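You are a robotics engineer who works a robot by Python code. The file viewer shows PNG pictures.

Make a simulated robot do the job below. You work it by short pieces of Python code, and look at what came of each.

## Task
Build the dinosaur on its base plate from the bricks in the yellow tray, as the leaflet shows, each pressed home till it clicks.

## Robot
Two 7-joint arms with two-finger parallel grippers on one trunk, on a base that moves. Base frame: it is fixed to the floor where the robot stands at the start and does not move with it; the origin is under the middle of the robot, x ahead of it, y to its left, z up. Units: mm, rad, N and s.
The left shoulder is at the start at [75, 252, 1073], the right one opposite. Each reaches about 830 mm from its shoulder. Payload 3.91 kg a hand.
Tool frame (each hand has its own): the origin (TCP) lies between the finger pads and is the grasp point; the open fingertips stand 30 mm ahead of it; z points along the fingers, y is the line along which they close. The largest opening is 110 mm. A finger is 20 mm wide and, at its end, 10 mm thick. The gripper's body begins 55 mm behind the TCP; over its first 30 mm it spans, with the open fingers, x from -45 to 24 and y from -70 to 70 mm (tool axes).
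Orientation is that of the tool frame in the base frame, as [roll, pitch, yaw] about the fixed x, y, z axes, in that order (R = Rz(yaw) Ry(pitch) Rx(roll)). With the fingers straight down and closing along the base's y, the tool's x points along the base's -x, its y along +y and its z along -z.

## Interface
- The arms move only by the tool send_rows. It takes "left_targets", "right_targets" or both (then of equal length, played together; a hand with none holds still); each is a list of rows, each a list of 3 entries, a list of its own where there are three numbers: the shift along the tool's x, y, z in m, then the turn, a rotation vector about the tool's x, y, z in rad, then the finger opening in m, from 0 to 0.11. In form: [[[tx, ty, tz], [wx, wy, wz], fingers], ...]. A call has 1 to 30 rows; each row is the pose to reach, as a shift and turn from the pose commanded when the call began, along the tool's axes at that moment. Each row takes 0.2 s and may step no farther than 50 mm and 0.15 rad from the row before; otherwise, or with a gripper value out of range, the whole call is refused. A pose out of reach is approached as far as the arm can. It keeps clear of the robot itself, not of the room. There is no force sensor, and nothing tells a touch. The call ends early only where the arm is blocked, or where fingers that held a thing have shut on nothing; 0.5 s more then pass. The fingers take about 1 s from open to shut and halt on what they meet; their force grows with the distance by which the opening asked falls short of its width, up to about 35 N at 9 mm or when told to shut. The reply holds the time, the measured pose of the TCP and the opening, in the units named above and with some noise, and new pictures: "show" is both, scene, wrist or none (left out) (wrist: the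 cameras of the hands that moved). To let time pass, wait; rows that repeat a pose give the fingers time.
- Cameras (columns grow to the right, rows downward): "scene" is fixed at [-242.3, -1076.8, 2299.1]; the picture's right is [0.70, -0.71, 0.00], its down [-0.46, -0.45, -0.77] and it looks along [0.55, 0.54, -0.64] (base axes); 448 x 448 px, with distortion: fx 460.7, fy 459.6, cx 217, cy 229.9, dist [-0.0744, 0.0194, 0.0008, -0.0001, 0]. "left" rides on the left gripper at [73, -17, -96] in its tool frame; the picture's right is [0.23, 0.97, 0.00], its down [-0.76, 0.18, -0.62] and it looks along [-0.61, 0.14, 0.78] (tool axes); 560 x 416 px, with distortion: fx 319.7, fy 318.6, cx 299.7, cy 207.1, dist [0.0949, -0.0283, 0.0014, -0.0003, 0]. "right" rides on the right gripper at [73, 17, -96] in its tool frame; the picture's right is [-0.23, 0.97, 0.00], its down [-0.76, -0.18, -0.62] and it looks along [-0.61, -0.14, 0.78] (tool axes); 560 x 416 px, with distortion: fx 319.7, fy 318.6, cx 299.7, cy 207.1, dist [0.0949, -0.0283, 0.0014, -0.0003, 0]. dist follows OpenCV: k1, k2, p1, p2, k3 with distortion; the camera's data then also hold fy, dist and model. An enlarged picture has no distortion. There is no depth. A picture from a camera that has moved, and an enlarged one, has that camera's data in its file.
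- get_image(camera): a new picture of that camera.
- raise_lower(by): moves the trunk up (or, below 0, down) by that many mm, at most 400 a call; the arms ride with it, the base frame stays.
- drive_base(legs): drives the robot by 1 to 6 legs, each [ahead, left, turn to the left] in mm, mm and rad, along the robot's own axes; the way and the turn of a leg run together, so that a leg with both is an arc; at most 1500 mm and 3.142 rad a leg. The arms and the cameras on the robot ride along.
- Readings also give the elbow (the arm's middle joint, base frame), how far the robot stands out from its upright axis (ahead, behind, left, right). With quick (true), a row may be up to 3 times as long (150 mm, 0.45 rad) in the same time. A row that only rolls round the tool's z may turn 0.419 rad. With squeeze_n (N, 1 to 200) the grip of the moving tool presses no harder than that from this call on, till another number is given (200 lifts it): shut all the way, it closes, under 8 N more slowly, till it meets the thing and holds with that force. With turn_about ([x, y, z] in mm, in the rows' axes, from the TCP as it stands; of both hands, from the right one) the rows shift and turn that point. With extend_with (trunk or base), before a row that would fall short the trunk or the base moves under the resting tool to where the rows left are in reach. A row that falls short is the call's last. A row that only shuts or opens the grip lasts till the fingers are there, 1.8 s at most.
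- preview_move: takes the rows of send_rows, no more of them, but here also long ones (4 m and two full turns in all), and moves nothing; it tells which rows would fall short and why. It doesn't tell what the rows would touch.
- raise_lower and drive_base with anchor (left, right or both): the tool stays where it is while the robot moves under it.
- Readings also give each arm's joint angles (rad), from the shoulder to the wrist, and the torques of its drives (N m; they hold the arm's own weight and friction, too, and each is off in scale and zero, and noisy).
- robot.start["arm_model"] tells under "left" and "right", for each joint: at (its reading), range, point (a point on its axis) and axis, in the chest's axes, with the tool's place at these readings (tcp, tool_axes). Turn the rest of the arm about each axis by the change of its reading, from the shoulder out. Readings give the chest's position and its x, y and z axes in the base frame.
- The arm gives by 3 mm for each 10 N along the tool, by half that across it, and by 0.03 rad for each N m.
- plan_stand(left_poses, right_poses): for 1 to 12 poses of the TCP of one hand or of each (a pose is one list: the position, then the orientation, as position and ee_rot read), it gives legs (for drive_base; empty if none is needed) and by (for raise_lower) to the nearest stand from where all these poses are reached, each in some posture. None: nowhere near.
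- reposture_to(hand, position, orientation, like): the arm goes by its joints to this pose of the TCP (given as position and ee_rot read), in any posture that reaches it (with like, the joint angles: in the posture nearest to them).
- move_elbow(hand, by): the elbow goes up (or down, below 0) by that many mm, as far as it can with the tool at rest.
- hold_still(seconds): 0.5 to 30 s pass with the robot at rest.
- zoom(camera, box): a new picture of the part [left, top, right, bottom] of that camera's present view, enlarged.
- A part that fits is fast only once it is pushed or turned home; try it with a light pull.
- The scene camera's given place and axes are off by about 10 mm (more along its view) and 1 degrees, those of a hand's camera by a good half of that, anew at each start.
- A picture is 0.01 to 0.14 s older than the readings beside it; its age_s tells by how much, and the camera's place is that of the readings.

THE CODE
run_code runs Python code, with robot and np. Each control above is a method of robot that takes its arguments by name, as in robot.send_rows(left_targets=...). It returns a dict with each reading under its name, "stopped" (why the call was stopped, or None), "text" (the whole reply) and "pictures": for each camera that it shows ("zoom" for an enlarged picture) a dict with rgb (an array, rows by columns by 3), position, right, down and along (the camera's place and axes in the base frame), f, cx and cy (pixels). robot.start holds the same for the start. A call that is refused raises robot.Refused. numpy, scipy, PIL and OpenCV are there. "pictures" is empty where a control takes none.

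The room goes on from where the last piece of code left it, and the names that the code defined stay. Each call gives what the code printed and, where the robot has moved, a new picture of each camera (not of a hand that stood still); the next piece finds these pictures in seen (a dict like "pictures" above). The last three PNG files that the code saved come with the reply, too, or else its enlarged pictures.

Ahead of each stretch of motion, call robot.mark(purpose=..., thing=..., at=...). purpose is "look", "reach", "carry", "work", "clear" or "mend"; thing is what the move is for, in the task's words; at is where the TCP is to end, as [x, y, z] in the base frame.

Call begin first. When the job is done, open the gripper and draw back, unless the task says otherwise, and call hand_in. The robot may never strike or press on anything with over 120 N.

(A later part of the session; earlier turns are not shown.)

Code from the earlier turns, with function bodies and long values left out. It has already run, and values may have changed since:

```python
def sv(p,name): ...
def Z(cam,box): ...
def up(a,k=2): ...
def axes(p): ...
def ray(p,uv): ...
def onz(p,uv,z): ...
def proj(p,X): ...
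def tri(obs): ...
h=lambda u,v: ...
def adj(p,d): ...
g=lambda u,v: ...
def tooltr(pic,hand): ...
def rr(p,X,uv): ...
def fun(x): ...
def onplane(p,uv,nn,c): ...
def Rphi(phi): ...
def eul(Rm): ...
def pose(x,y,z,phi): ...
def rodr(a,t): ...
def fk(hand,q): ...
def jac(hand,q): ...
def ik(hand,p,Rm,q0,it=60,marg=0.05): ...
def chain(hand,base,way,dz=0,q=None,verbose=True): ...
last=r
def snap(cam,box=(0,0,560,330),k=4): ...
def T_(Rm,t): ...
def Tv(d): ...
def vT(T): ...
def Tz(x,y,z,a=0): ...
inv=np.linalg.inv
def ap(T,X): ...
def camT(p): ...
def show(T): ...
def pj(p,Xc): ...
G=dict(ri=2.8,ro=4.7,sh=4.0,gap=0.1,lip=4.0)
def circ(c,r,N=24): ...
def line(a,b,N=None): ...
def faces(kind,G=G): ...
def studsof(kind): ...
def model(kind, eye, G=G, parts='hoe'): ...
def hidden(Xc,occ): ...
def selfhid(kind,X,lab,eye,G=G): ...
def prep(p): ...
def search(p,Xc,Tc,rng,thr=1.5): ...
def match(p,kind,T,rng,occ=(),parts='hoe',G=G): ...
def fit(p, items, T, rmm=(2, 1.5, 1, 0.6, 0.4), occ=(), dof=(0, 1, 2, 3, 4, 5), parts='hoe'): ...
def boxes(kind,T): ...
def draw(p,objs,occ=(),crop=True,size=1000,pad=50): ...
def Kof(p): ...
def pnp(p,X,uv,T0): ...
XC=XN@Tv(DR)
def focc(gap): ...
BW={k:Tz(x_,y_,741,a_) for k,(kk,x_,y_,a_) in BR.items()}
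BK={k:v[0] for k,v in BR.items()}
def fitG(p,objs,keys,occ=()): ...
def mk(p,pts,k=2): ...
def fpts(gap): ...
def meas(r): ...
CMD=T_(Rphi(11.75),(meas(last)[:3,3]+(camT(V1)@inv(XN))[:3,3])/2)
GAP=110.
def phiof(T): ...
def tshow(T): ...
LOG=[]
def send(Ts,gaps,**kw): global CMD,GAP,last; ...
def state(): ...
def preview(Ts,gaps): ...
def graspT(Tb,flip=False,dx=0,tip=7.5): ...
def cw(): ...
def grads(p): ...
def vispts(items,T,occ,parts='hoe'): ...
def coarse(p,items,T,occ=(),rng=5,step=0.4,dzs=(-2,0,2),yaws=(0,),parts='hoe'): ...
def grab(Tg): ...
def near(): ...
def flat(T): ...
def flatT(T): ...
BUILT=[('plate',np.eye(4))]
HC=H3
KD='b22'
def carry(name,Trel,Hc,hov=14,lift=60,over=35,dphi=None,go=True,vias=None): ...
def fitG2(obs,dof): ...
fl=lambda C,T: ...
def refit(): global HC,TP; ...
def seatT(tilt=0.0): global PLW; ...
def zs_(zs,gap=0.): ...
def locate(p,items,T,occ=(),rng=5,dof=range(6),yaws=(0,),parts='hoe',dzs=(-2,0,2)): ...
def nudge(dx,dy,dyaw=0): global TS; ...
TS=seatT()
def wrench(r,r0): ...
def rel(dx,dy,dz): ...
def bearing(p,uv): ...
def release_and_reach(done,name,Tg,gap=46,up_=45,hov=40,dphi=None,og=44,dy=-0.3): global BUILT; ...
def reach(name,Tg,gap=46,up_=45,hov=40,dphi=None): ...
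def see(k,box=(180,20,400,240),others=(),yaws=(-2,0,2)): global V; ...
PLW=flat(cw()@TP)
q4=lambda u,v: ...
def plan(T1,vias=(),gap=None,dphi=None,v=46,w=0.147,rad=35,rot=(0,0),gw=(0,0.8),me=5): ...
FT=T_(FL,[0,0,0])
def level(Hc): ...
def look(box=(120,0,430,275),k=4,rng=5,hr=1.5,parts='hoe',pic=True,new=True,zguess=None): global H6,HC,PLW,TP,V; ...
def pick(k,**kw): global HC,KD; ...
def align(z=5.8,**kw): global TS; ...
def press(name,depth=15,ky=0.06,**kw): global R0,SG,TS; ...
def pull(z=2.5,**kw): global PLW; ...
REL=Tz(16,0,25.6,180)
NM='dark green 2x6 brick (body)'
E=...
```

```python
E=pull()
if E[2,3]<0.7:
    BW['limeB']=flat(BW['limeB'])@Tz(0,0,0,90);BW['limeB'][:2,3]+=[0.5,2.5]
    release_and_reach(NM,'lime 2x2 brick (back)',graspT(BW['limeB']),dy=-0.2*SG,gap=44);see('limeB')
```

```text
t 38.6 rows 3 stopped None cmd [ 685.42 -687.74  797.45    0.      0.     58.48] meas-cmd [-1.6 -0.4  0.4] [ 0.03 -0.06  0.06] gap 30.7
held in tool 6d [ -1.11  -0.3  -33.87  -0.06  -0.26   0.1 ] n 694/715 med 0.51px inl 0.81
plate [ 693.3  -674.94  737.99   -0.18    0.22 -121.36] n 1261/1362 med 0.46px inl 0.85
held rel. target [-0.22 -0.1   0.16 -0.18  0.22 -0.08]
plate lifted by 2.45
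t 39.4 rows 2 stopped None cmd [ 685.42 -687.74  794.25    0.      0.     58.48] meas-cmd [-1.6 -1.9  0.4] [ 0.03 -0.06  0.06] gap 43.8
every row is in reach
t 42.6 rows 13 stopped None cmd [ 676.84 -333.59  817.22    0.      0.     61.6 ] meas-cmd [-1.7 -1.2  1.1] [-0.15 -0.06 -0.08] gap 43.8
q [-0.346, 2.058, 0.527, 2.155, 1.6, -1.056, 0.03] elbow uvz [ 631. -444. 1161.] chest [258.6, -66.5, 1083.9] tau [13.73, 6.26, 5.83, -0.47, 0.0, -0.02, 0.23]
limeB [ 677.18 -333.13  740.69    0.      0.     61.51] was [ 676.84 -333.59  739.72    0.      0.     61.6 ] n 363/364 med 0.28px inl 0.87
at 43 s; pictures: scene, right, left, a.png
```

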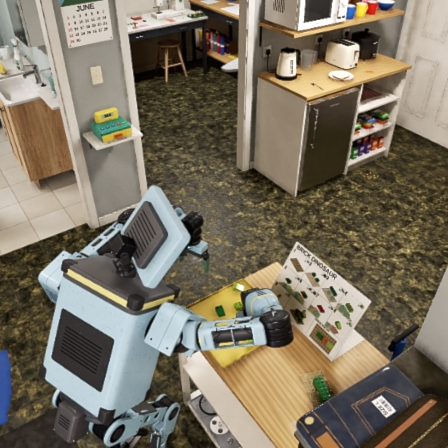

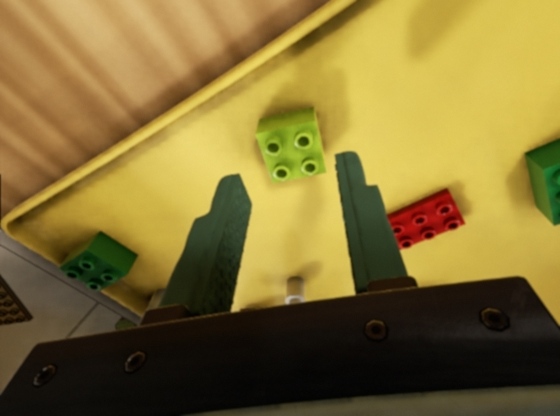

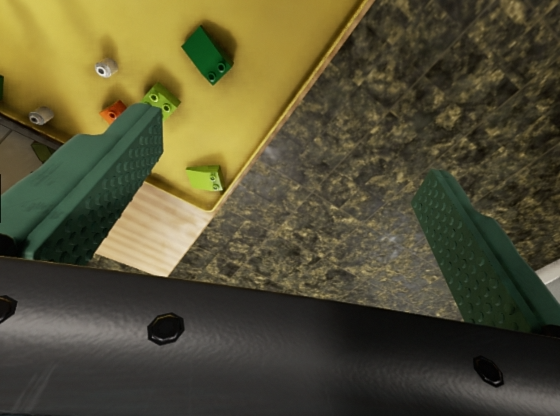

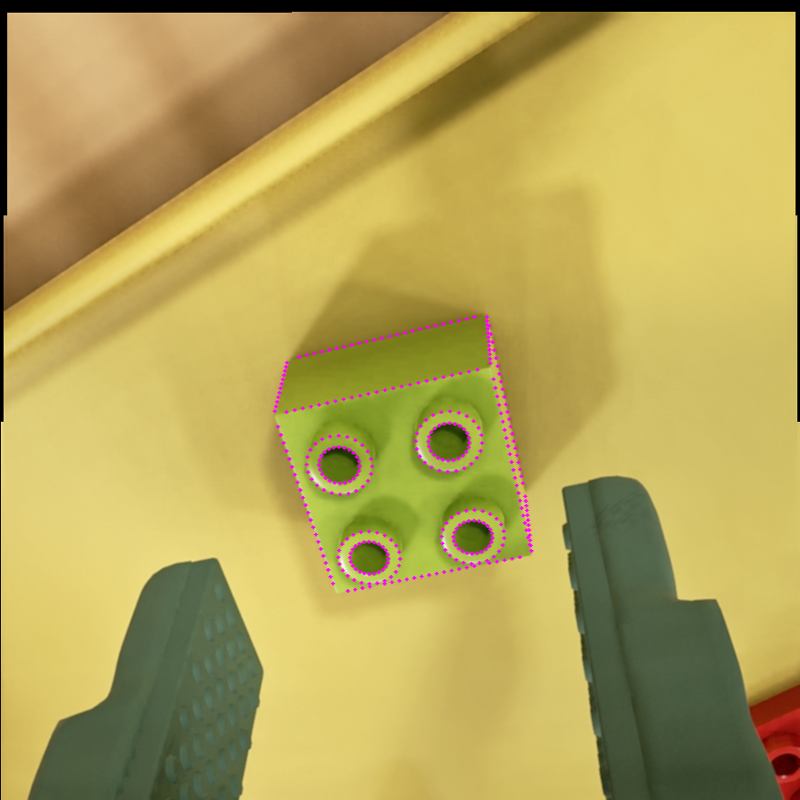

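```python
pick('limeB',tip=5);REL=Tz(16,0,44.8,180);NM='lime 2x2 brick (back)'
carry(NM,REL,HC,hov=10,over=40);E=look(hr=4)
if np.abs(E[:2,3]).max()<4 and fit.score>700:E=align()
```

```text
t 44.4 rows 5 stopped None cmd [ 677.18 -333.13  775.69    0.      0.     61.51] meas-cmd [ 0.9 -0.9  1.6] [-0.03  0.17  0.05] gap 30.7
every row is in reach
t 47.4 rows 13 stopped None cmd [ 684.98 -688.6   825.34    0.      0.     58.64] meas-cmd [0.  0.1 2.5] [-0.09 -0.06  0.16] gap 30.7
q [0.079, 1.307, 0.606, 1.417, 1.323, -1.651, -1.117] elbow uvz [ 500. -546. 1002.] chest [257.8, -66.8, 1085.5] tau [6.56, 16.89, 7.32, 0.79, 0.02, 0.05, 0.14]
held in tool 6d [ -0.84  -0.27 -36.09  -0.13  -0.63  -0.65] n 283/286 med 0.36px inl 0.84
plate [ 692.66 -675.22  734.75    0.04    0.02 -121.43] n 2000/2084 med 0.52px inl 0.87
held rel. target [-0.5  -0.64  9.69  0.04  0.02 -0.51]
t 48.3 rows 2 stopped None cmd [ 684.69 -687.84  821.45    0.      0.     59.15] meas-cmd [ 0.8 -1.5  2.3] [-0.03 -0.11  0.1 ] gap 30.7
held in tool 6d [ -0.84  -0.25 -36.05  -0.09  -0.67  -0.64] n 284/286 med 0.36px inl 0.86
plate [ 692.86 -674.21  735.25    0.05    0.04 -121.42] n 2028/2101 med 0.48px inl 0.87
held rel. target [-0.94 -0.36  5.32  0.05  0.04 -0.01]
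at 48 s; pictures: scene, right, a.png
```

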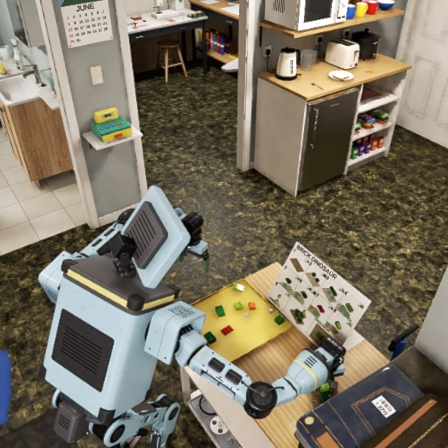

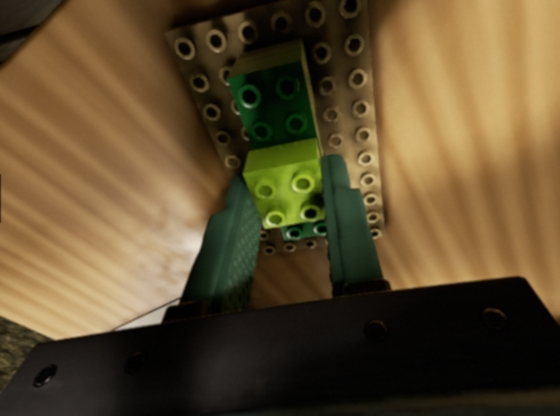

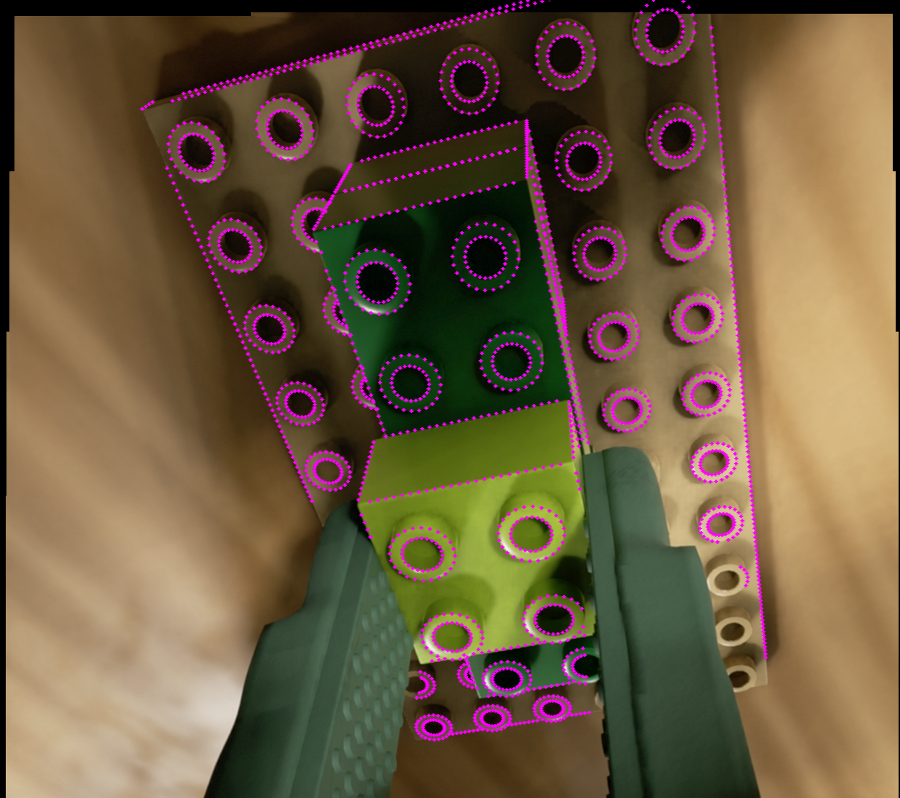

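```python
def home(E): return E[2,3]<0.8 and np.abs(E[:2,3]).max()<0.7
E=press(NM,depth=16,ky=0.03)
if home(E):
    E=pull()
    if home(E):
        BW['limeA']=Tz(780.5,-174.5,740.3,66.45)
        release_and_reach(NM,'lime 2x2 brick (chest)',graspT(BW['limeA']),dy=-0.2*SG,gap=44);see('limeA',box=(100,0,500,240),others=('orange','gslope','w1'))
```

```text
t 50.1 rows 8 stopped None cmd [ 685.36 -687.14  800.13    0.      0.     59.16] meas-cmd [-0.8 -0.2 16.3] [ 0.03 -0.06  0.11] gap 30.7
F [-5.88  6.74 28.55 -0.18  0.08  0.01]
held in tool 6d [ -0.75  -0.35 -36.14  -0.28  -0.7   -0.72] n 283/286 med 0.34px inl 0.87
plate [ 693.38 -674.37  719.39   -0.08    0.14 -121.53] n 2000/2080 med 0.49px inl 0.86
held rel. target [-0.02  0.02 -0.15 -0.08  0.14  0.14]
t 51.3 rows 3 stopped None cmd [ 685.04 -686.95  818.63    0.      0.     59.16] meas-cmd [ 0.7 -1.3  1.9] [-0.03 -0.11  0.11] gap 30.7
held in tool 6d [ -0.76  -0.34 -36.14  -0.22  -0.69  -0.69] n 283/286 med 0.33px inl 0.87
plate [ 693.08 -674.2   737.85   -0.06    0.12 -121.51] n 2004/2081 med 0.50px inl 0.86
held rel. target [ 0.01  0.   -0.16 -0.06  0.12  0.13]
plate lifted by 2.6
t 52.2 rows 2 stopped None cmd [ 685.04 -686.95  815.43    0.      0.     59.16] meas-cmd [-2.1 -0.7  1.3] [-0.03 -0.11  0.11] gap 43.7
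every row is in reach
t 56.0 rows 17 stopped None cmd [ 780.5  -174.5   817.8     0.      0.     66.45] meas-cmd [0.1 0.2 2.2] [-0.09  0.23  0.18] gap 43.7
q [-0.773, 2.531, 1.012, 1.648, 1.759, -1.154, -0.012] elbow uvz [ 709. -284. 1130.] chest [258.5, -67.5, 1085.0] tau [20.1, 1.61, 7.2, -1.92, 0.06, 0.09, 0.16]
limeA [ 777.28 -176.22  740.06    0.      0.     66.55] was [ 780.5  -174.5   740.3     0.      0.     66.45] n 366/366 med 0.46px inl 0.89
orange [ 821.62 -218.06  739.65    0.      0.    143.67] was [ 823.5  -220.9   739.45    0.      0.    143.1 ] n 249/286 med 0.50px inl 0.88
gslope [ 700.8  -139.05  739.84    0.      0.     64.66] was [ 704.1  -141.1   739.45    0.      0.     65.5 ] n 236/306 med 0.37px inl 0.86
w1 [ 761.77 -234.66  741.31   -0.      0.      0.  ] was [ 762.92 -237.27  740.83   -0.      0.      0.  ] n 123/130 med 0.31px inl 0.91
at 56 s; pictures: scene, right, a.png
```

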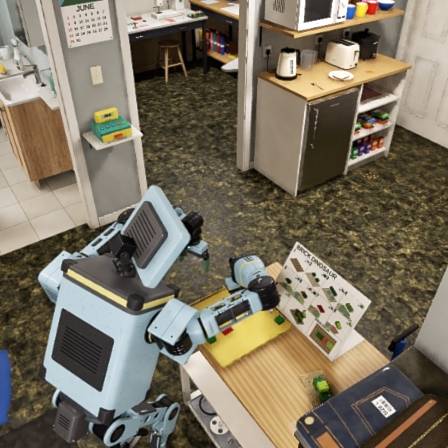

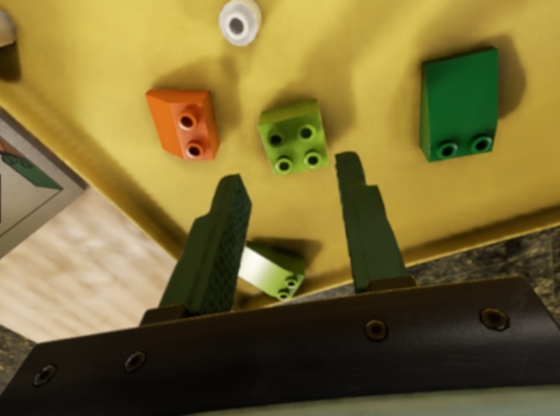

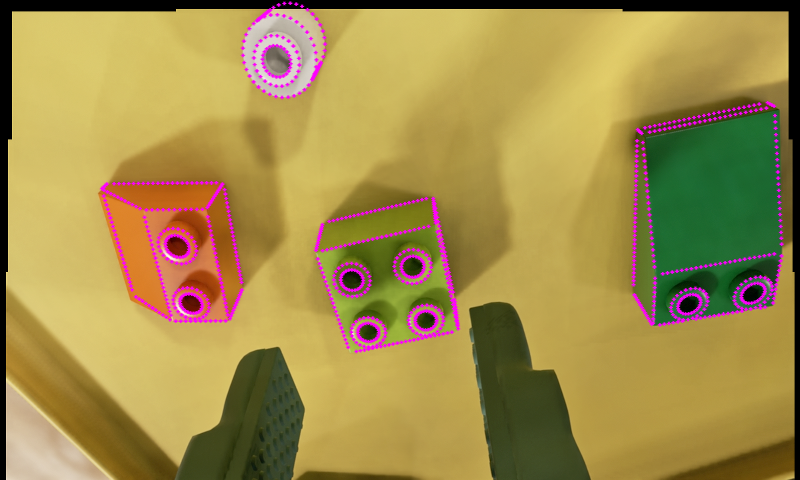

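```python
G['lip']=6.0
ob=[(BK[k],fit(V,BK[k],inv(cw())@BW[k],(0.7,0.5),focc(GAP))) for k in ('orange','gslope')];gg=fitG(V,ob,['lip'],focc(GAP));print(gg,fit.info);G['lip']=float(gg['lip'])
def carry2(name,Trel,Hc,end,vias,lift=60,dphi=None,go=True,rad=35):
    # end, vias: offsets from the seat in plate axes
    Hn=XC@Hc;Tt=flatT(PLW@Trel@inv(Hn));Tt[:3,3]=(PLW@Trel)[:3,3]-Tt[:3,:3]@Hn[:3,3];Rp=PLW[:3,:3]
    Th=Tt.copy();Th[:3,3]+=Rp@end
    pl_=plan(Th,[CMD[:3,3]+[0,0,lift]]+[Tt[:3,3]+Rp@v for v in vias],dphi=dphi,rot=(30,25),rad=rad);t=preview(*pl_)
    print([(Rp.T@(T[:3,3]-Tt[:3,3])).round(0).tolist()+[round(phiof(T))] for T in pl_[0][-8:]],len(pl_[0]))
    if 'would fall short' not in t and go:
        robot.mark(purpose='carry',thing=name,at=Tt[:3,3].tolist());send(*pl_);state()
preview(*plan(graspT(BW['limeA'],tip=5),v=20))
pick('limeA',tip=5);REL=Tz(48,0,44.8,180);NM='lime 2x2 brick (chest)'
carry2(NM,REL,HC,[4,0,10],[[12,-45,34]],go=False)
```

```text
{'lip': np.float64(6.935)} n 282/305 med 0.42px inl 0.80
every row is in reach
t 57.8 rows 5 stopped None cmd [ 777.28 -176.22  775.06    0.      0.     66.55] meas-cmd [ 1.9 -0.3  2.1] [0.09 0.23 0.11] gap 30.7
every row is in reach
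[[-144.0, -87.0, 30.0, 61], [-102.0, -76.0, 31.0, 61], [-60.0, -65.0, 32.0, 60], [-18.0, -53.0, 33.0, 59], [6.0, -31.0, 26.0, 59], [6.0, -10.0, 15.0, 58], [4.0, -1.0, 11.0, 58], [4.0, -0.0, 10.0, 58]] 18
at 58 s; pictures: scene, right
```

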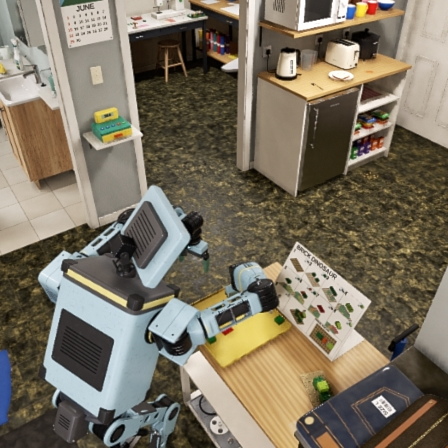

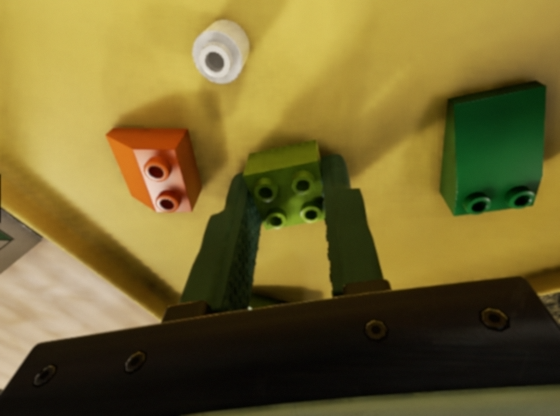

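```python
def inhand():
    global HC,V
    V=snap('right',(200,80,340,250),4);oc=focc(last['right_finger_gap'])
    HC=locate(V,KD,level(HC),oc,rng=4,dof=(0,1,2) if KD=='rnd' else (0,1,2,5));print('in hand',show(FT@XC@HC),fit.info)
inhand();carry2(NM,REL,HC,[3.5,0,9],[[12,-45,34]]);E=look(hr=2)
```

```text
in hand [ -0.37  -0.31 -35.84  -0.     0.    -0.23] n 284/284 med 0.56px inl 0.80
every row is in reach
[[-144.0, -87.0, 30.0, 61], [-102.0, -76.0, 31.0, 61], [-60.0, -64.0, 32.0, 60], [-18.0, -53.0, 33.0, 60], [6.0, -30.0, 25.0, 59], [5.0, -10.0, 15.0, 59], [4.0, -1.0, 10.0, 59], [3.0, 0.0, 9.0, 59]] 18
t 61.6 rows 18 stopped None cmd [ 666.1  -717.62  824.88    0.      0.     58.72] meas-cmd [-0.5 -1.4  1.7] [-0.15 -0.17 -0.16] gap 30.7
q [-0.365, 1.361, 0.915, 1.363, 1.452, -1.534, -1.196] elbow uvz [ 486. -554. 1032.] chest [258.3, -66.2, 1083.2] tau [6.22, 11.5, 7.71, 0.35, -0.1, 0.02, 0.17]
held in tool 6d [ -0.24  -0.07 -35.73   0.48  -0.53   0.15] n 281/284 med 0.52px inl 0.78
plate [ 693.   -674.27  735.87    0.05   -0.08 -121.77] n 1567/1654 med 0.54px inl 0.89
held rel. target [-3.37 -0.32  8.18  0.05 -0.08  0.31]
at 62 s; pictures: scene, right, a.png
```

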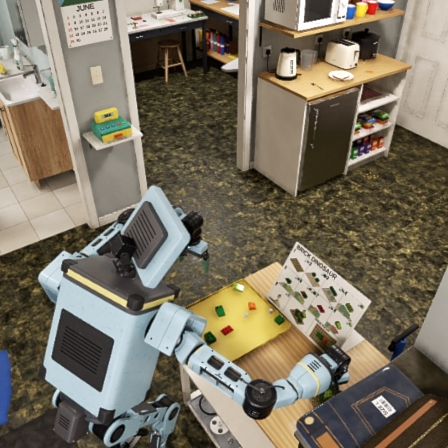

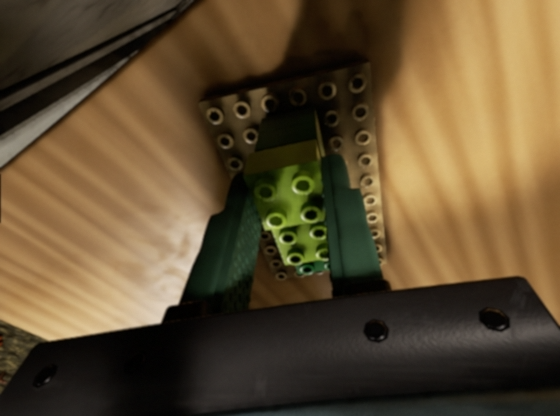

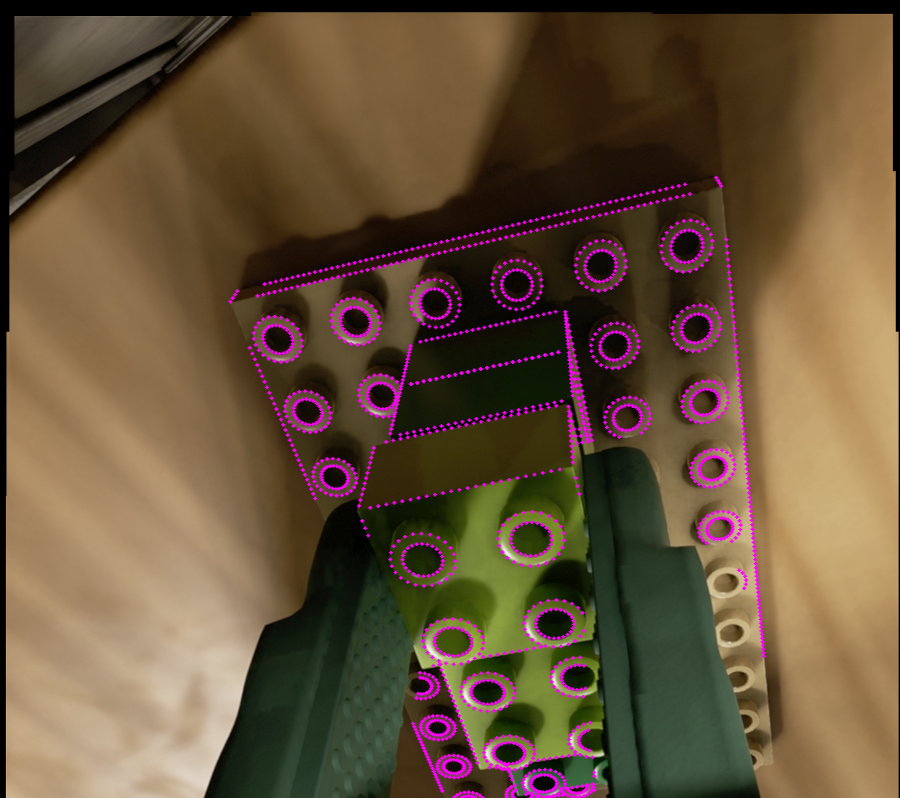

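```python
E=align()
if np.abs(E[:2,3]).max()<1.5:E=press(NM,depth=16,ky=0.03)
if home(E):E=pull()
```

```text
t 62.5 rows 2 stopped None cmd [ 667.6  -714.6   822.5     0.      0.     58.41] meas-cmd [-1.3  0.3  1.8] [-0.15 -0.11  0.04] gap 30.7
held in tool 6d [ -0.2   -0.19 -35.8    0.27  -0.53   0.02] n 284/284 med 0.43px inl 0.81
plate [ 693.53 -674.67  735.64   -0.03   -0.09 -121.61] n 1599/1673 med 0.51px inl 0.89
held rel. target [ 0.16  0.85  5.87 -0.03 -0.09 -0.13]
t 64.3 rows 8 stopped None cmd [ 668.72 -715.49  800.63    0.      0.     58.54] meas-cmd [-1.5  0.5 16.3] [0.03 0.11 0.12] gap 30.7
F [-5.42  5.69 31.91 -0.26  0.38 -0.09]
held in tool 6d [ -0.13  -0.22 -35.84   0.21  -0.57   0.  ] n 283/284 med 0.38px inl 0.83
plate [ 693.79 -674.77  720.61   -0.21    0.39 -121.53] n 1456/1638 med 0.53px inl 0.89
held rel. target [ 0.29 -0.09 -0.51 -0.21  0.39 -0.11]
t 65.1 rows 3 stopped None cmd [ 668.4  -715.29  819.13    0.      0.     58.54] meas-cmd [-0.8  0.5  1.2] [-0.09 -0.11  0.18] gap 30.7
held in tool 6d [ -0.13  -0.21 -35.85   0.24  -0.57   0.05] n 282/284 med 0.38px inl 0.85
plate [ 693.49 -674.61  739.06   -0.18    0.35 -121.52] n 1460/1638 med 0.50px inl 0.88
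held rel. target [ 0.34 -0.09 -0.56 -0.18  0.35 -0.1 ]
plate lifted by 3.42
at 65 s; pictures: scene, right, a.png
```

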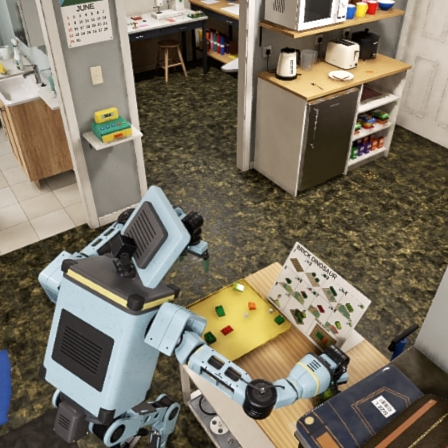

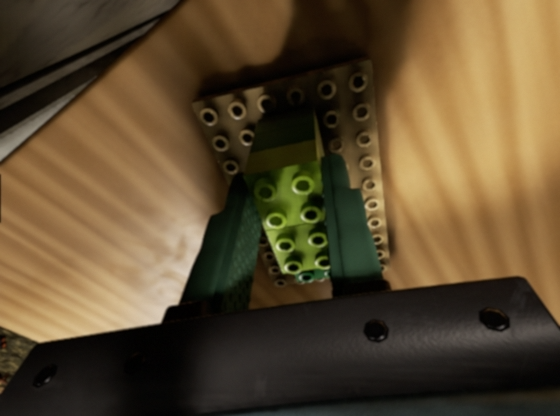

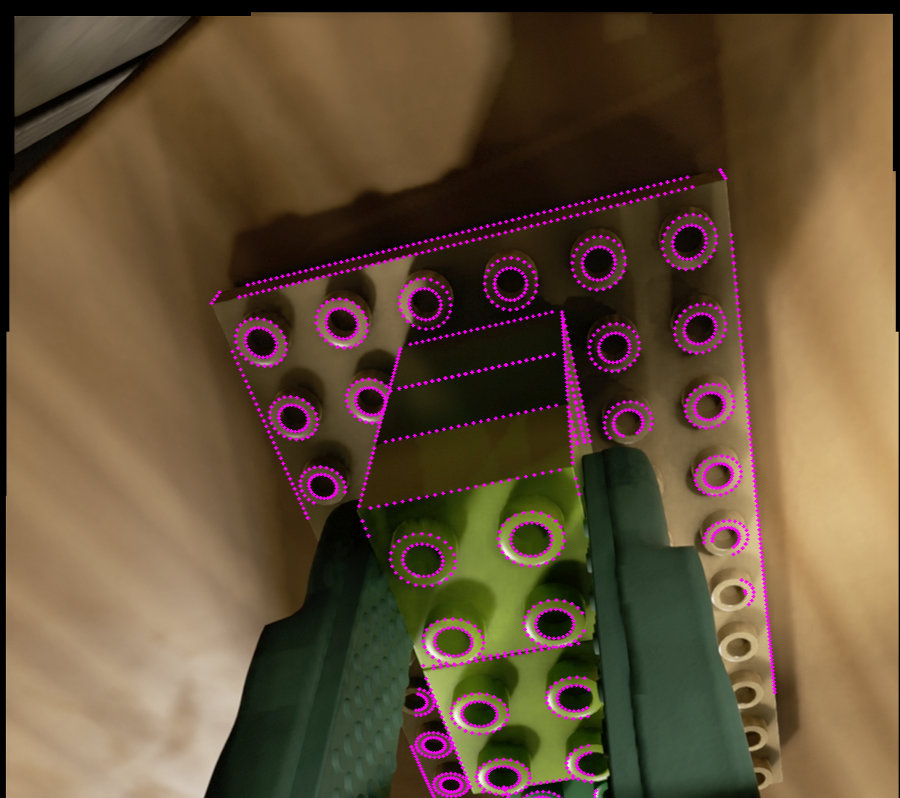

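```python
def rowsof(Ts,gaps):
    rows=[]
    for T,g_ in zip(Ts,gaps):
        v=vT(inv(CMD)@T);rows.append([[float(a) for a in v[:3]/1000],[float(a) for a in v[3:]],float(g_/1000)])
    return rows
BW['gslope'][:2,3]+=[1,0.5]
Tg=graspT(BW['gslope'],dx=8,tip=4);Th=Tz(0,0,40)@Tg
def mkplan(): return plan(Th,[np.r_[CMD[:2,3],862],np.r_[Th[:2,3],Th[2,3]+30]],gap=44,rot=(30,0))
pl_=mkplan();N=len(pl_[0])
lr=lambda N:[[[0.03*s,0.11*s,0.],[0.,0.,0.],0.11] for s in (np.sin(np.clip(np.arange(1,N+1)/10,0,1)*np.pi/2)**2).tolist()]
print(robot.preview_move(right_targets=rowsof(*pl_))['text'])
print(robot.preview_move(right_targets=rowsof(pl_[0]+[Tg],pl_[1]+[44]),left_targets=lr(N+1))['text'])
```

```text
every row is in reach
every row is in reach
at 65 s; pictures: scene
```

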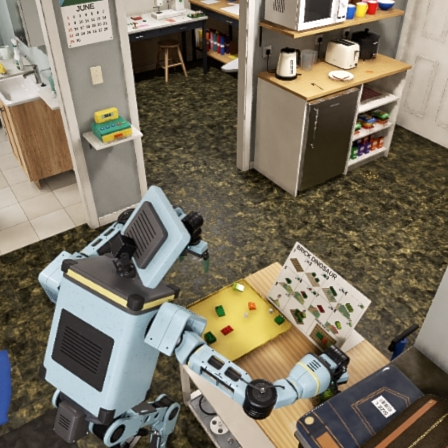

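```python
def release(done,og=44):
    T0=rel(0,-0.2*SG,-0.7);robot.mark(purpose='clear',thing=done,at=(T0[:3,3]+[0,0,40]).tolist())
    send([T0,T0],[0.,og]);BUILT.append((KD,REL.copy()))
release(NM);NM='dark green slope brick (tail)'
pl_=mkplan();robot.mark(purpose='reach',thing=NM,at=Tg[:3,3].tolist());send(*pl_,left_targets=lr(len(pl_[0])));state();print(last['left_position'])
see('gslope')
```

```text
t 65.8 rows 2 stopped None cmd [ 668.4  -715.29  815.93    0.      0.     58.54] meas-cmd [-0.9 -0.4  2.4] [-0.09 -0.11  0.18] gap 43.7
t 69.8 rows 18 stopped None cmd [ 705.23 -131.32  813.84    0.      0.     64.66] meas-cmd [2.  0.1 0.8] [-0.03  0.06  0.06] gap 43.7
q [-0.794, 2.564, 1.07, 1.88, 1.646, -1.159, 0.316] elbow uvz [ 712. -273. 1123.] chest [258.3, -65.6, 1084.6] tau [18.53, 1.13, 6.69, -1.64, 0.01, 0.03, 0.1]
[582.9, 41.5, 1051.0]
gslope [ 699.82 -138.77  740.7     0.      0.     64.5 ] was [ 701.8  -138.55  739.84    0.      0.     64.66] n 286/309 med 0.39px inl 0.89
at 70 s; pictures: scene, right, left, a.png
```

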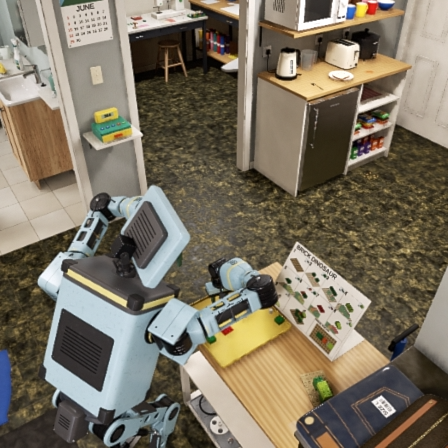

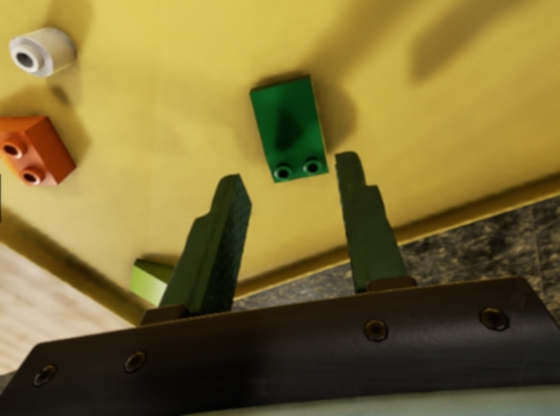

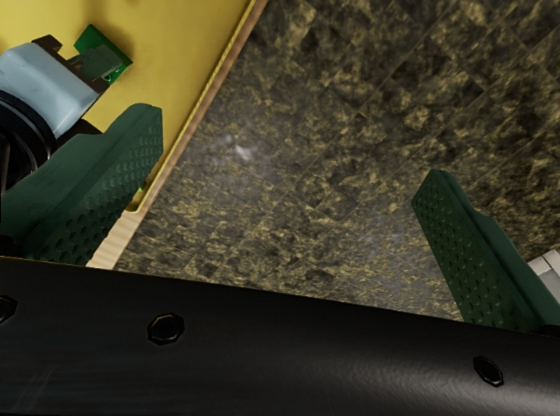

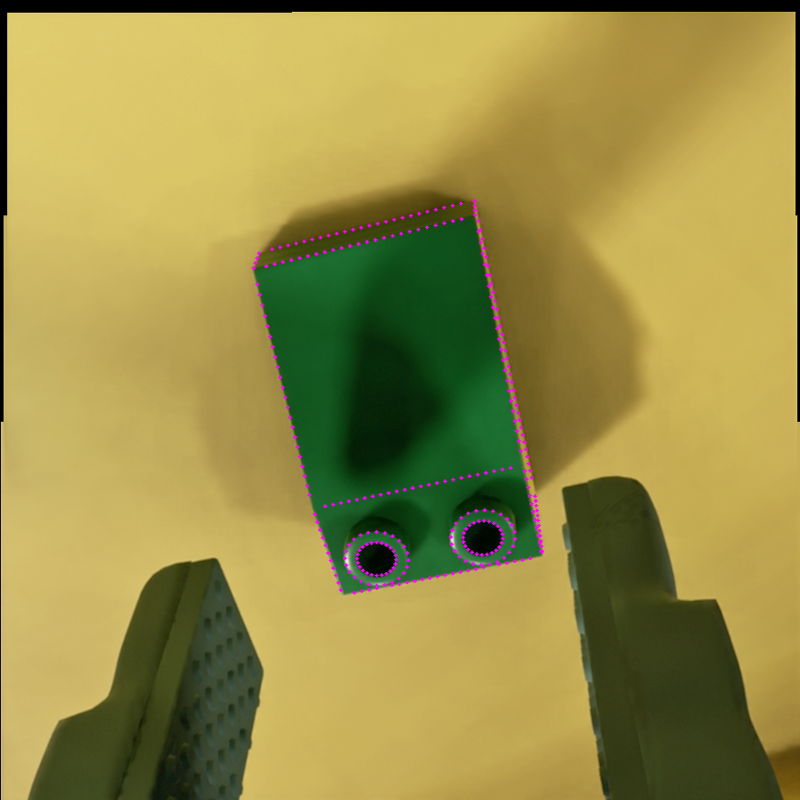

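```python
def rowsof(Ts,gaps):
    rows=[];pv=np.zeros(3)
    for T,g_ in zip(Ts,gaps):
        v=vT(inv(CMD)@T);w=v[3:];a=np.linalg.norm(w)
        if a>2 and np.linalg.norm(w-pv)>3:w=w*(a-2*np.pi)/a
        pv=w;rows.append([[float(a) for a in v[:3]/1000],[float(a) for a in w],float(g_/1000)])
    return rows
def send(Ts,gaps,**kw):
    global CMD,GAP,last
    rows=rowsof(Ts,gaps)
    r=robot.send_rows(right_targets=rows,**kw);last=r;CMD=Ts[-1].copy();GAP=gaps[-1];LOG.append((CMD.copy(),r))
    print('t',r['clock'],'rows',len(rows),'stopped',r['stopped'],'cmd',tshow(CMD),'meas-cmd',(meas(r)[:3,3]-CMD[:3,3]).round(1),np.degrees(vT(inv(CMD)@meas(r))[3:]),'gap',r['right_finger_gap'])
    if r['stopped'] or 'short' in r['text']:print(r['text']);raise RuntimeError('stopped')
    return r
def preview(Ts,gaps):
    t=robot.preview_move(right_targets=rowsof(Ts,gaps))['text'];print(t);return t
if 'short' not in preview(*plan(graspT(BW['gslope'],dx=8,tip=4),v=20)):
    pick('gslope',dx=8,tip=4);REL=Tz(-24,0,44.8,0);inhand()
    carry2(NM,REL,HC,[-5,0,10],[[-14,0,45]],dphi=-186,lift=70,go=False)
```

```text
every row is in reach
t 71.4 rows 5 stopped None cmd [ 703.26 -131.55  774.7     0.      0.     64.5 ] meas-cmd [ 2.4 -0.1  0.8] [-0.03  0.   -0.11] gap 30.8
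in hand [ -8.14  -0.31 -34.21  -0.     0.    -0.2 ] n 215/231 med 0.38px inl 0.82
every row is in reach
[[-87.0, -46.0, 43.0, -91], [-66.0, -33.0, 43.0, -100], [-45.0, -20.0, 44.0, -108], [-25.0, -7.0, 41.0, -116], [-11.0, -1.0, 29.0, -121], [-7.0, -0.0, 16.0, -121], [-5.0, -0.0, 11.0, -121], [-5.0, 0.0, 10.0, -121]] 28
at 71 s; pictures: scene, right, 528_zoom.png, 529_zoom.png
```

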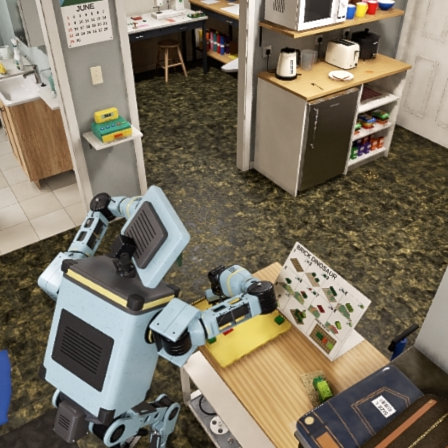

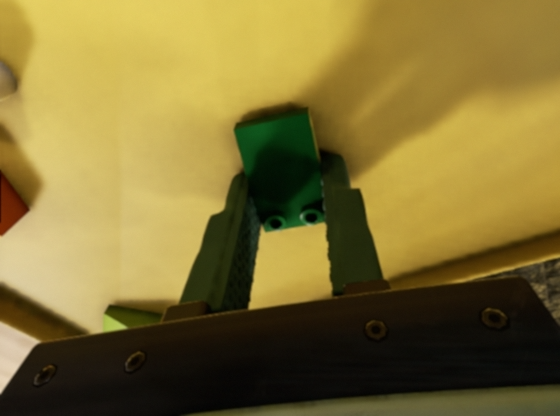

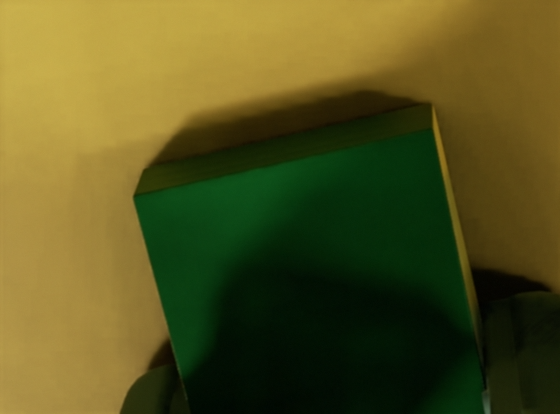

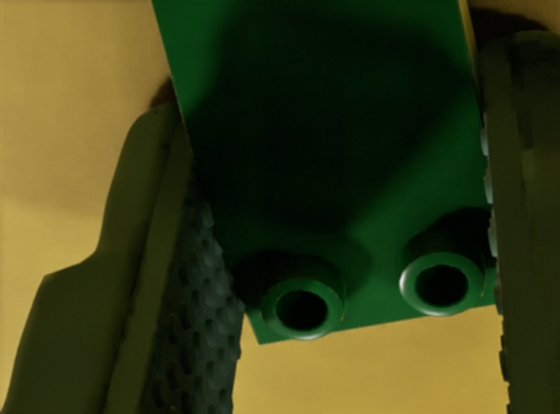

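```python
carry2(NM,REL,HC,[-5,0,10],[[-14,0,45]],dphi=-186,lift=70);E=look(hr=2,rng=6)
```

```text
every row is in reach
[[-87.0, -46.0, 43.0, -91], [-66.0, -33.0, 43.0, -100], [-45.0, -20.0, 44.0, -108], [-25.0, -7.0, 41.0, -116], [-11.0, -1.0, 29.0, -121], [-7.0, -0.0, 16.0, -121], [-5.0, -0.0, 11.0, -121], [-5.0, 0.0, 10.0, -121]] 28
t 77.3 rows 28 stopped None cmd [ 704.68 -657.01  824.64    0.      0.   -121.33] meas-cmd [ 0.4 -1.2  0.8] [-0.03  0.   -0.11] gap 30.8
q [-0.499, 1.485, 0.927, 1.461, 1.541, -1.443, 2.142] elbow uvz [ 517. -542. 1057.] chest [258.3, -65.6, 1084.0] tau [7.65, 10.18, 7.12, -0.65, 0.12, 0.14, 0.13]
held in tool 6d [ -8.22  -0.17 -33.92   0.29  -0.75  -0.02] n 209/230 med 0.38px inl 0.87
plate [ 690.97 -675.42  735.81    0.09   -0.07 -121.62] n 1765/1903 med 0.45px inl 0.90
held rel. target [-7.19  1.83 10.17 -0.09  0.07  0.03]
at 77 s; pictures: scene, right, a.png
```

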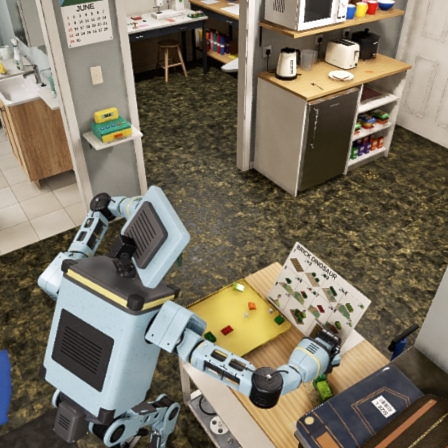

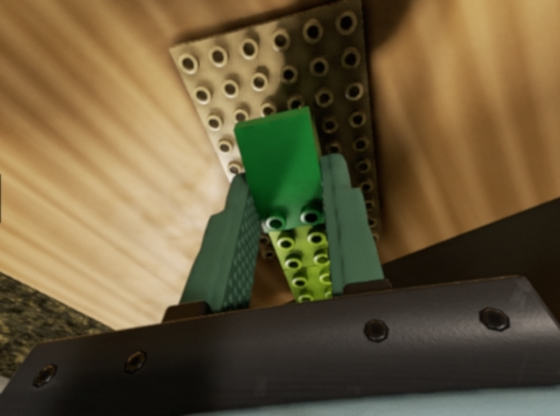

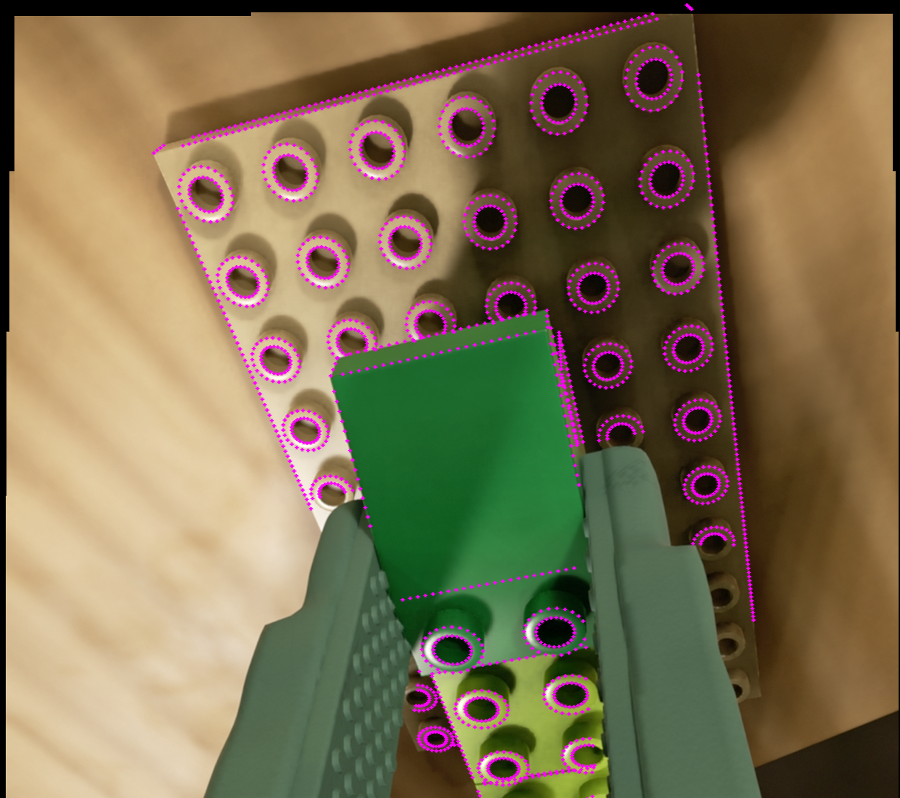

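```python
def align(z=5.8,dx=0,**kw):
    global TS
    TS=seatT();T1=rel(dx,0,z);d=np.linalg.norm(T1[:3,3]-CMD[:3,3]);Ts=[]
    for s in ([0.45,0.85,1] if d>5 else [0.7,1]):
        T=T1.copy();T[:3,3]=CMD[:3,3]+s*(T1[:3,3]-CMD[:3,3]);Ts.append(T)
    send(Ts,[0.]*len(Ts));return look(zguess=z,rng=3,**kw)
E=align(dx=-0.3)
if np.abs(E[:2,3]).max()<1.5:E=press(NM,depth=16,ky=0.03)
if home(E):E=pull()
```

```text
t 78.2 rows 3 stopped None cmd [ 699.51 -661.93  820.28    0.      0.   -121.36] meas-cmd [-0.3 -0.3  2. ] [-0.03  0.   -0.14] gap 30.8
held in tool 6d [ -8.25  -0.14 -33.89   0.36  -0.74   0.02] n 211/230 med 0.33px inl 0.87
plate [ 690.55 -676.91  735.96    0.1    -0.08 -121.71] n 1833/1993 med 0.45px inl 0.89
held rel. target [-1.78 -0.44  5.69 -0.1   0.08  0.08]
at 78 s; pictures: scene, right, a.png
```

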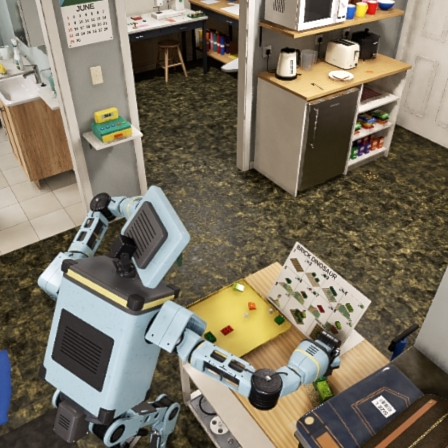

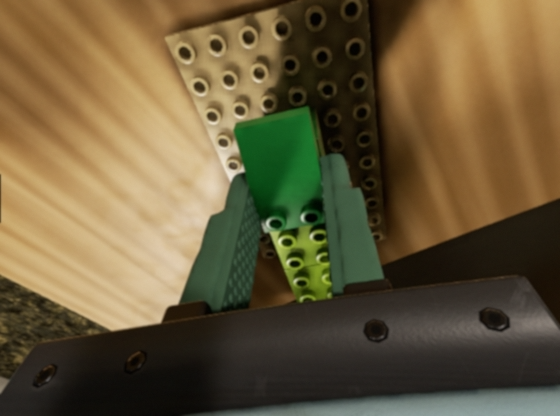

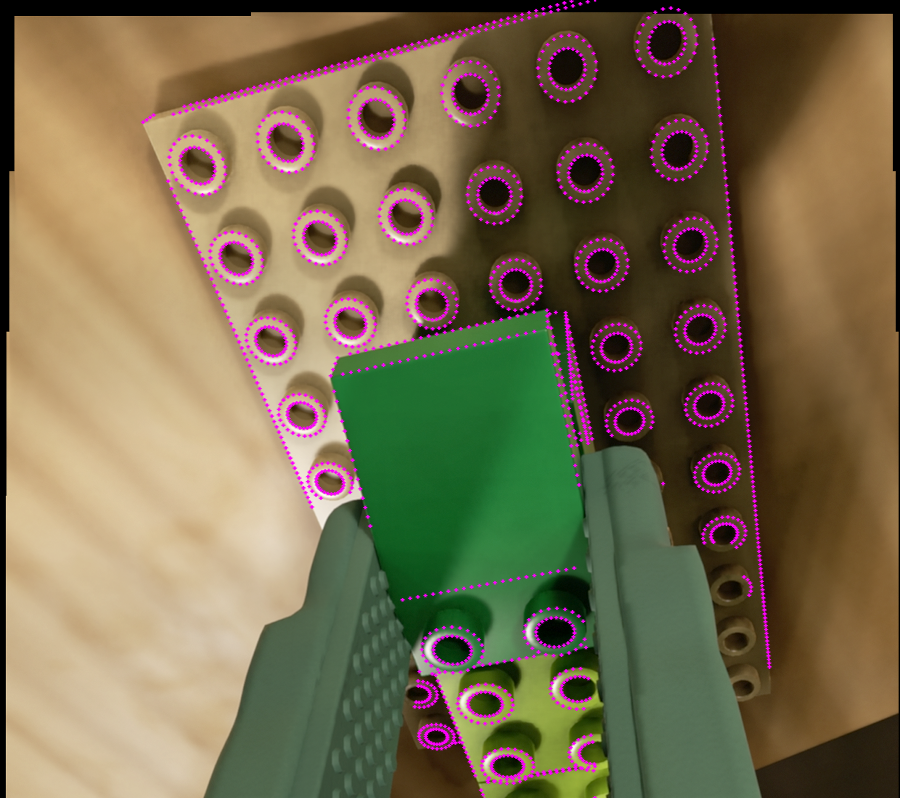

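```python
E=press(NM,depth=16,ky=0.03)
if home(E):E=pull()
```

```text
t 79.9 rows 8 stopped None cmd [ 699.43 -663.98  798.59    0.      0.   -121.44] meas-cmd [-0.2  1.  17.2] [-0.21 -0.06 -0.11] gap 30.8
F [ 7.17 -4.16 34.2  -0.01 -0.15  0.03]
held in tool 6d [ -8.24  -0.23 -33.86   0.08  -0.79  -0.1 ] n 209/231 med 0.40px inl 0.87
plate [ 690.83 -677.23  720.07   -0.02   -0.05 -121.65] n 1792/1973 med 0.47px inl 0.87
held rel. target [-0.17  0.08 -0.06  0.02  0.05 -0.04]
t 80.8 rows 3 stopped None cmd [ 699.11 -663.78  817.09    0.      0.   -121.44] meas-cmd [-3.2  0.7  0.9] [-0.03  0.   -0.17] gap 30.8
held in tool 6d [ -8.23  -0.22 -33.86   0.05  -0.81  -0.1 ] n 208/231 med 0.41px inl 0.91
plate [ 690.53 -677.03  738.54   -0.02   -0.07 -121.65] n 1775/1974 med 0.46px inl 0.89
held rel. target [-0.14  0.08 -0.02  0.02  0.07 -0.02]
plate lifted by 2.58
at 81 s; pictures: scene, right, a.png
```

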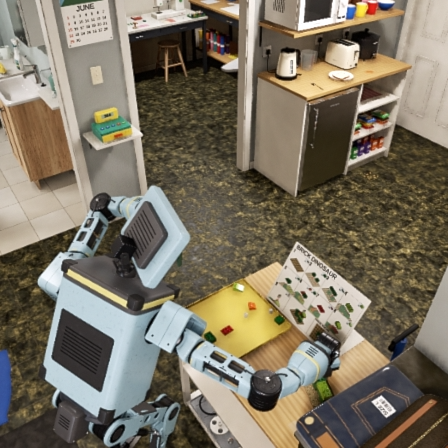

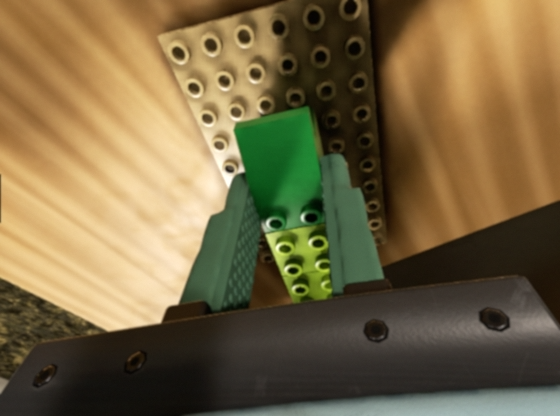

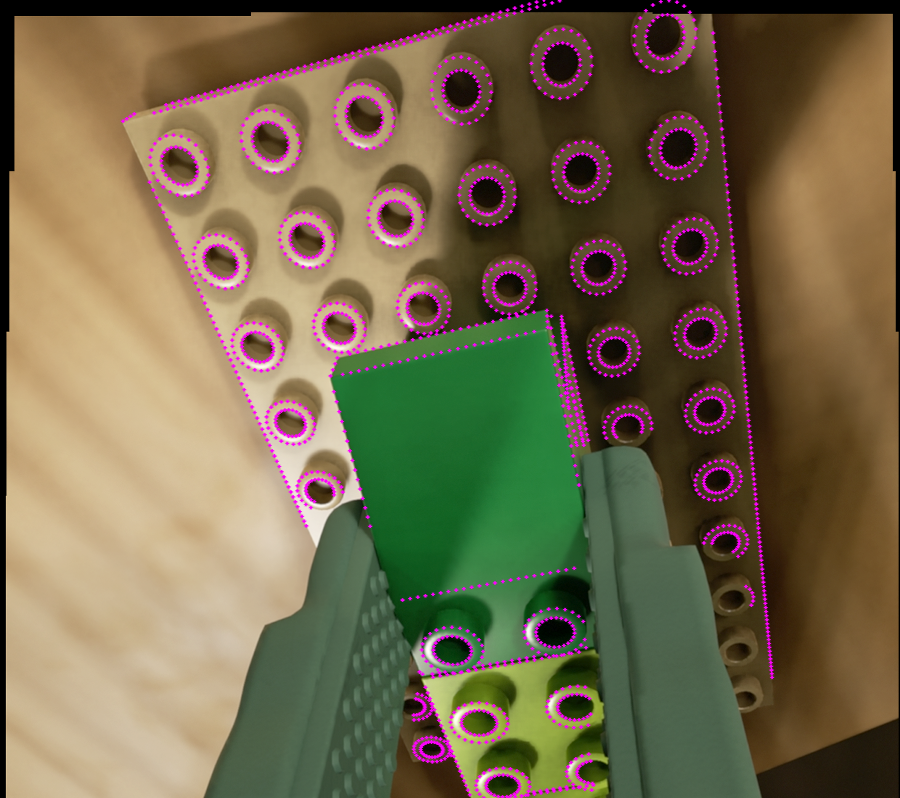

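```python
release(NM);NM='orange slope brick (back)';BW['orange'][:2,3]+=[0.5,0.5]
reach(NM,graspT(BW['orange'],flip=True,dx=2,tip=4),gap=44,up_=30);see('orange',box=(180,0,560,240),others=('lslope',))
```

```text
t 81.5 rows 2 stopped None cmd [ 699.11 -663.78  813.89    0.      0.   -121.44] meas-cmd [-1.8  0.6  1.1] [-0.03  0.   -0.17] gap 43.8
every row is in reach
t 84.9 rows 15 stopped None cmd [ 820.51 -216.37  813.65    0.      0.    -36.33] meas-cmd [-0.8  0.5  0.2] [-0.09 -0.23  0.25] gap 43.8
q [-0.855, 2.457, 1.103, 1.513, 1.724, -1.218, 1.613] elbow uvz [ 704. -304. 1108.] chest [258.5, -67.7, 1084.5] tau [20.29, 0.86, 7.11, -1.62, -0.02, 0.09, 0.23]
orange [ 822.19 -220.    740.66   -0.      0.    143.56] was [ 822.12 -217.56  739.65    0.      0.    143.67] n 284/286 med 0.34px inl 0.87
lslope [ 862.86 -101.79  740.71    0.      0.    120.14] was [ 864.4  -103.1   739.45    0.      0.    119.7 ] n 75/279 med 0.27px inl 0.99
at 85 s; pictures: scene, right, a.png
```

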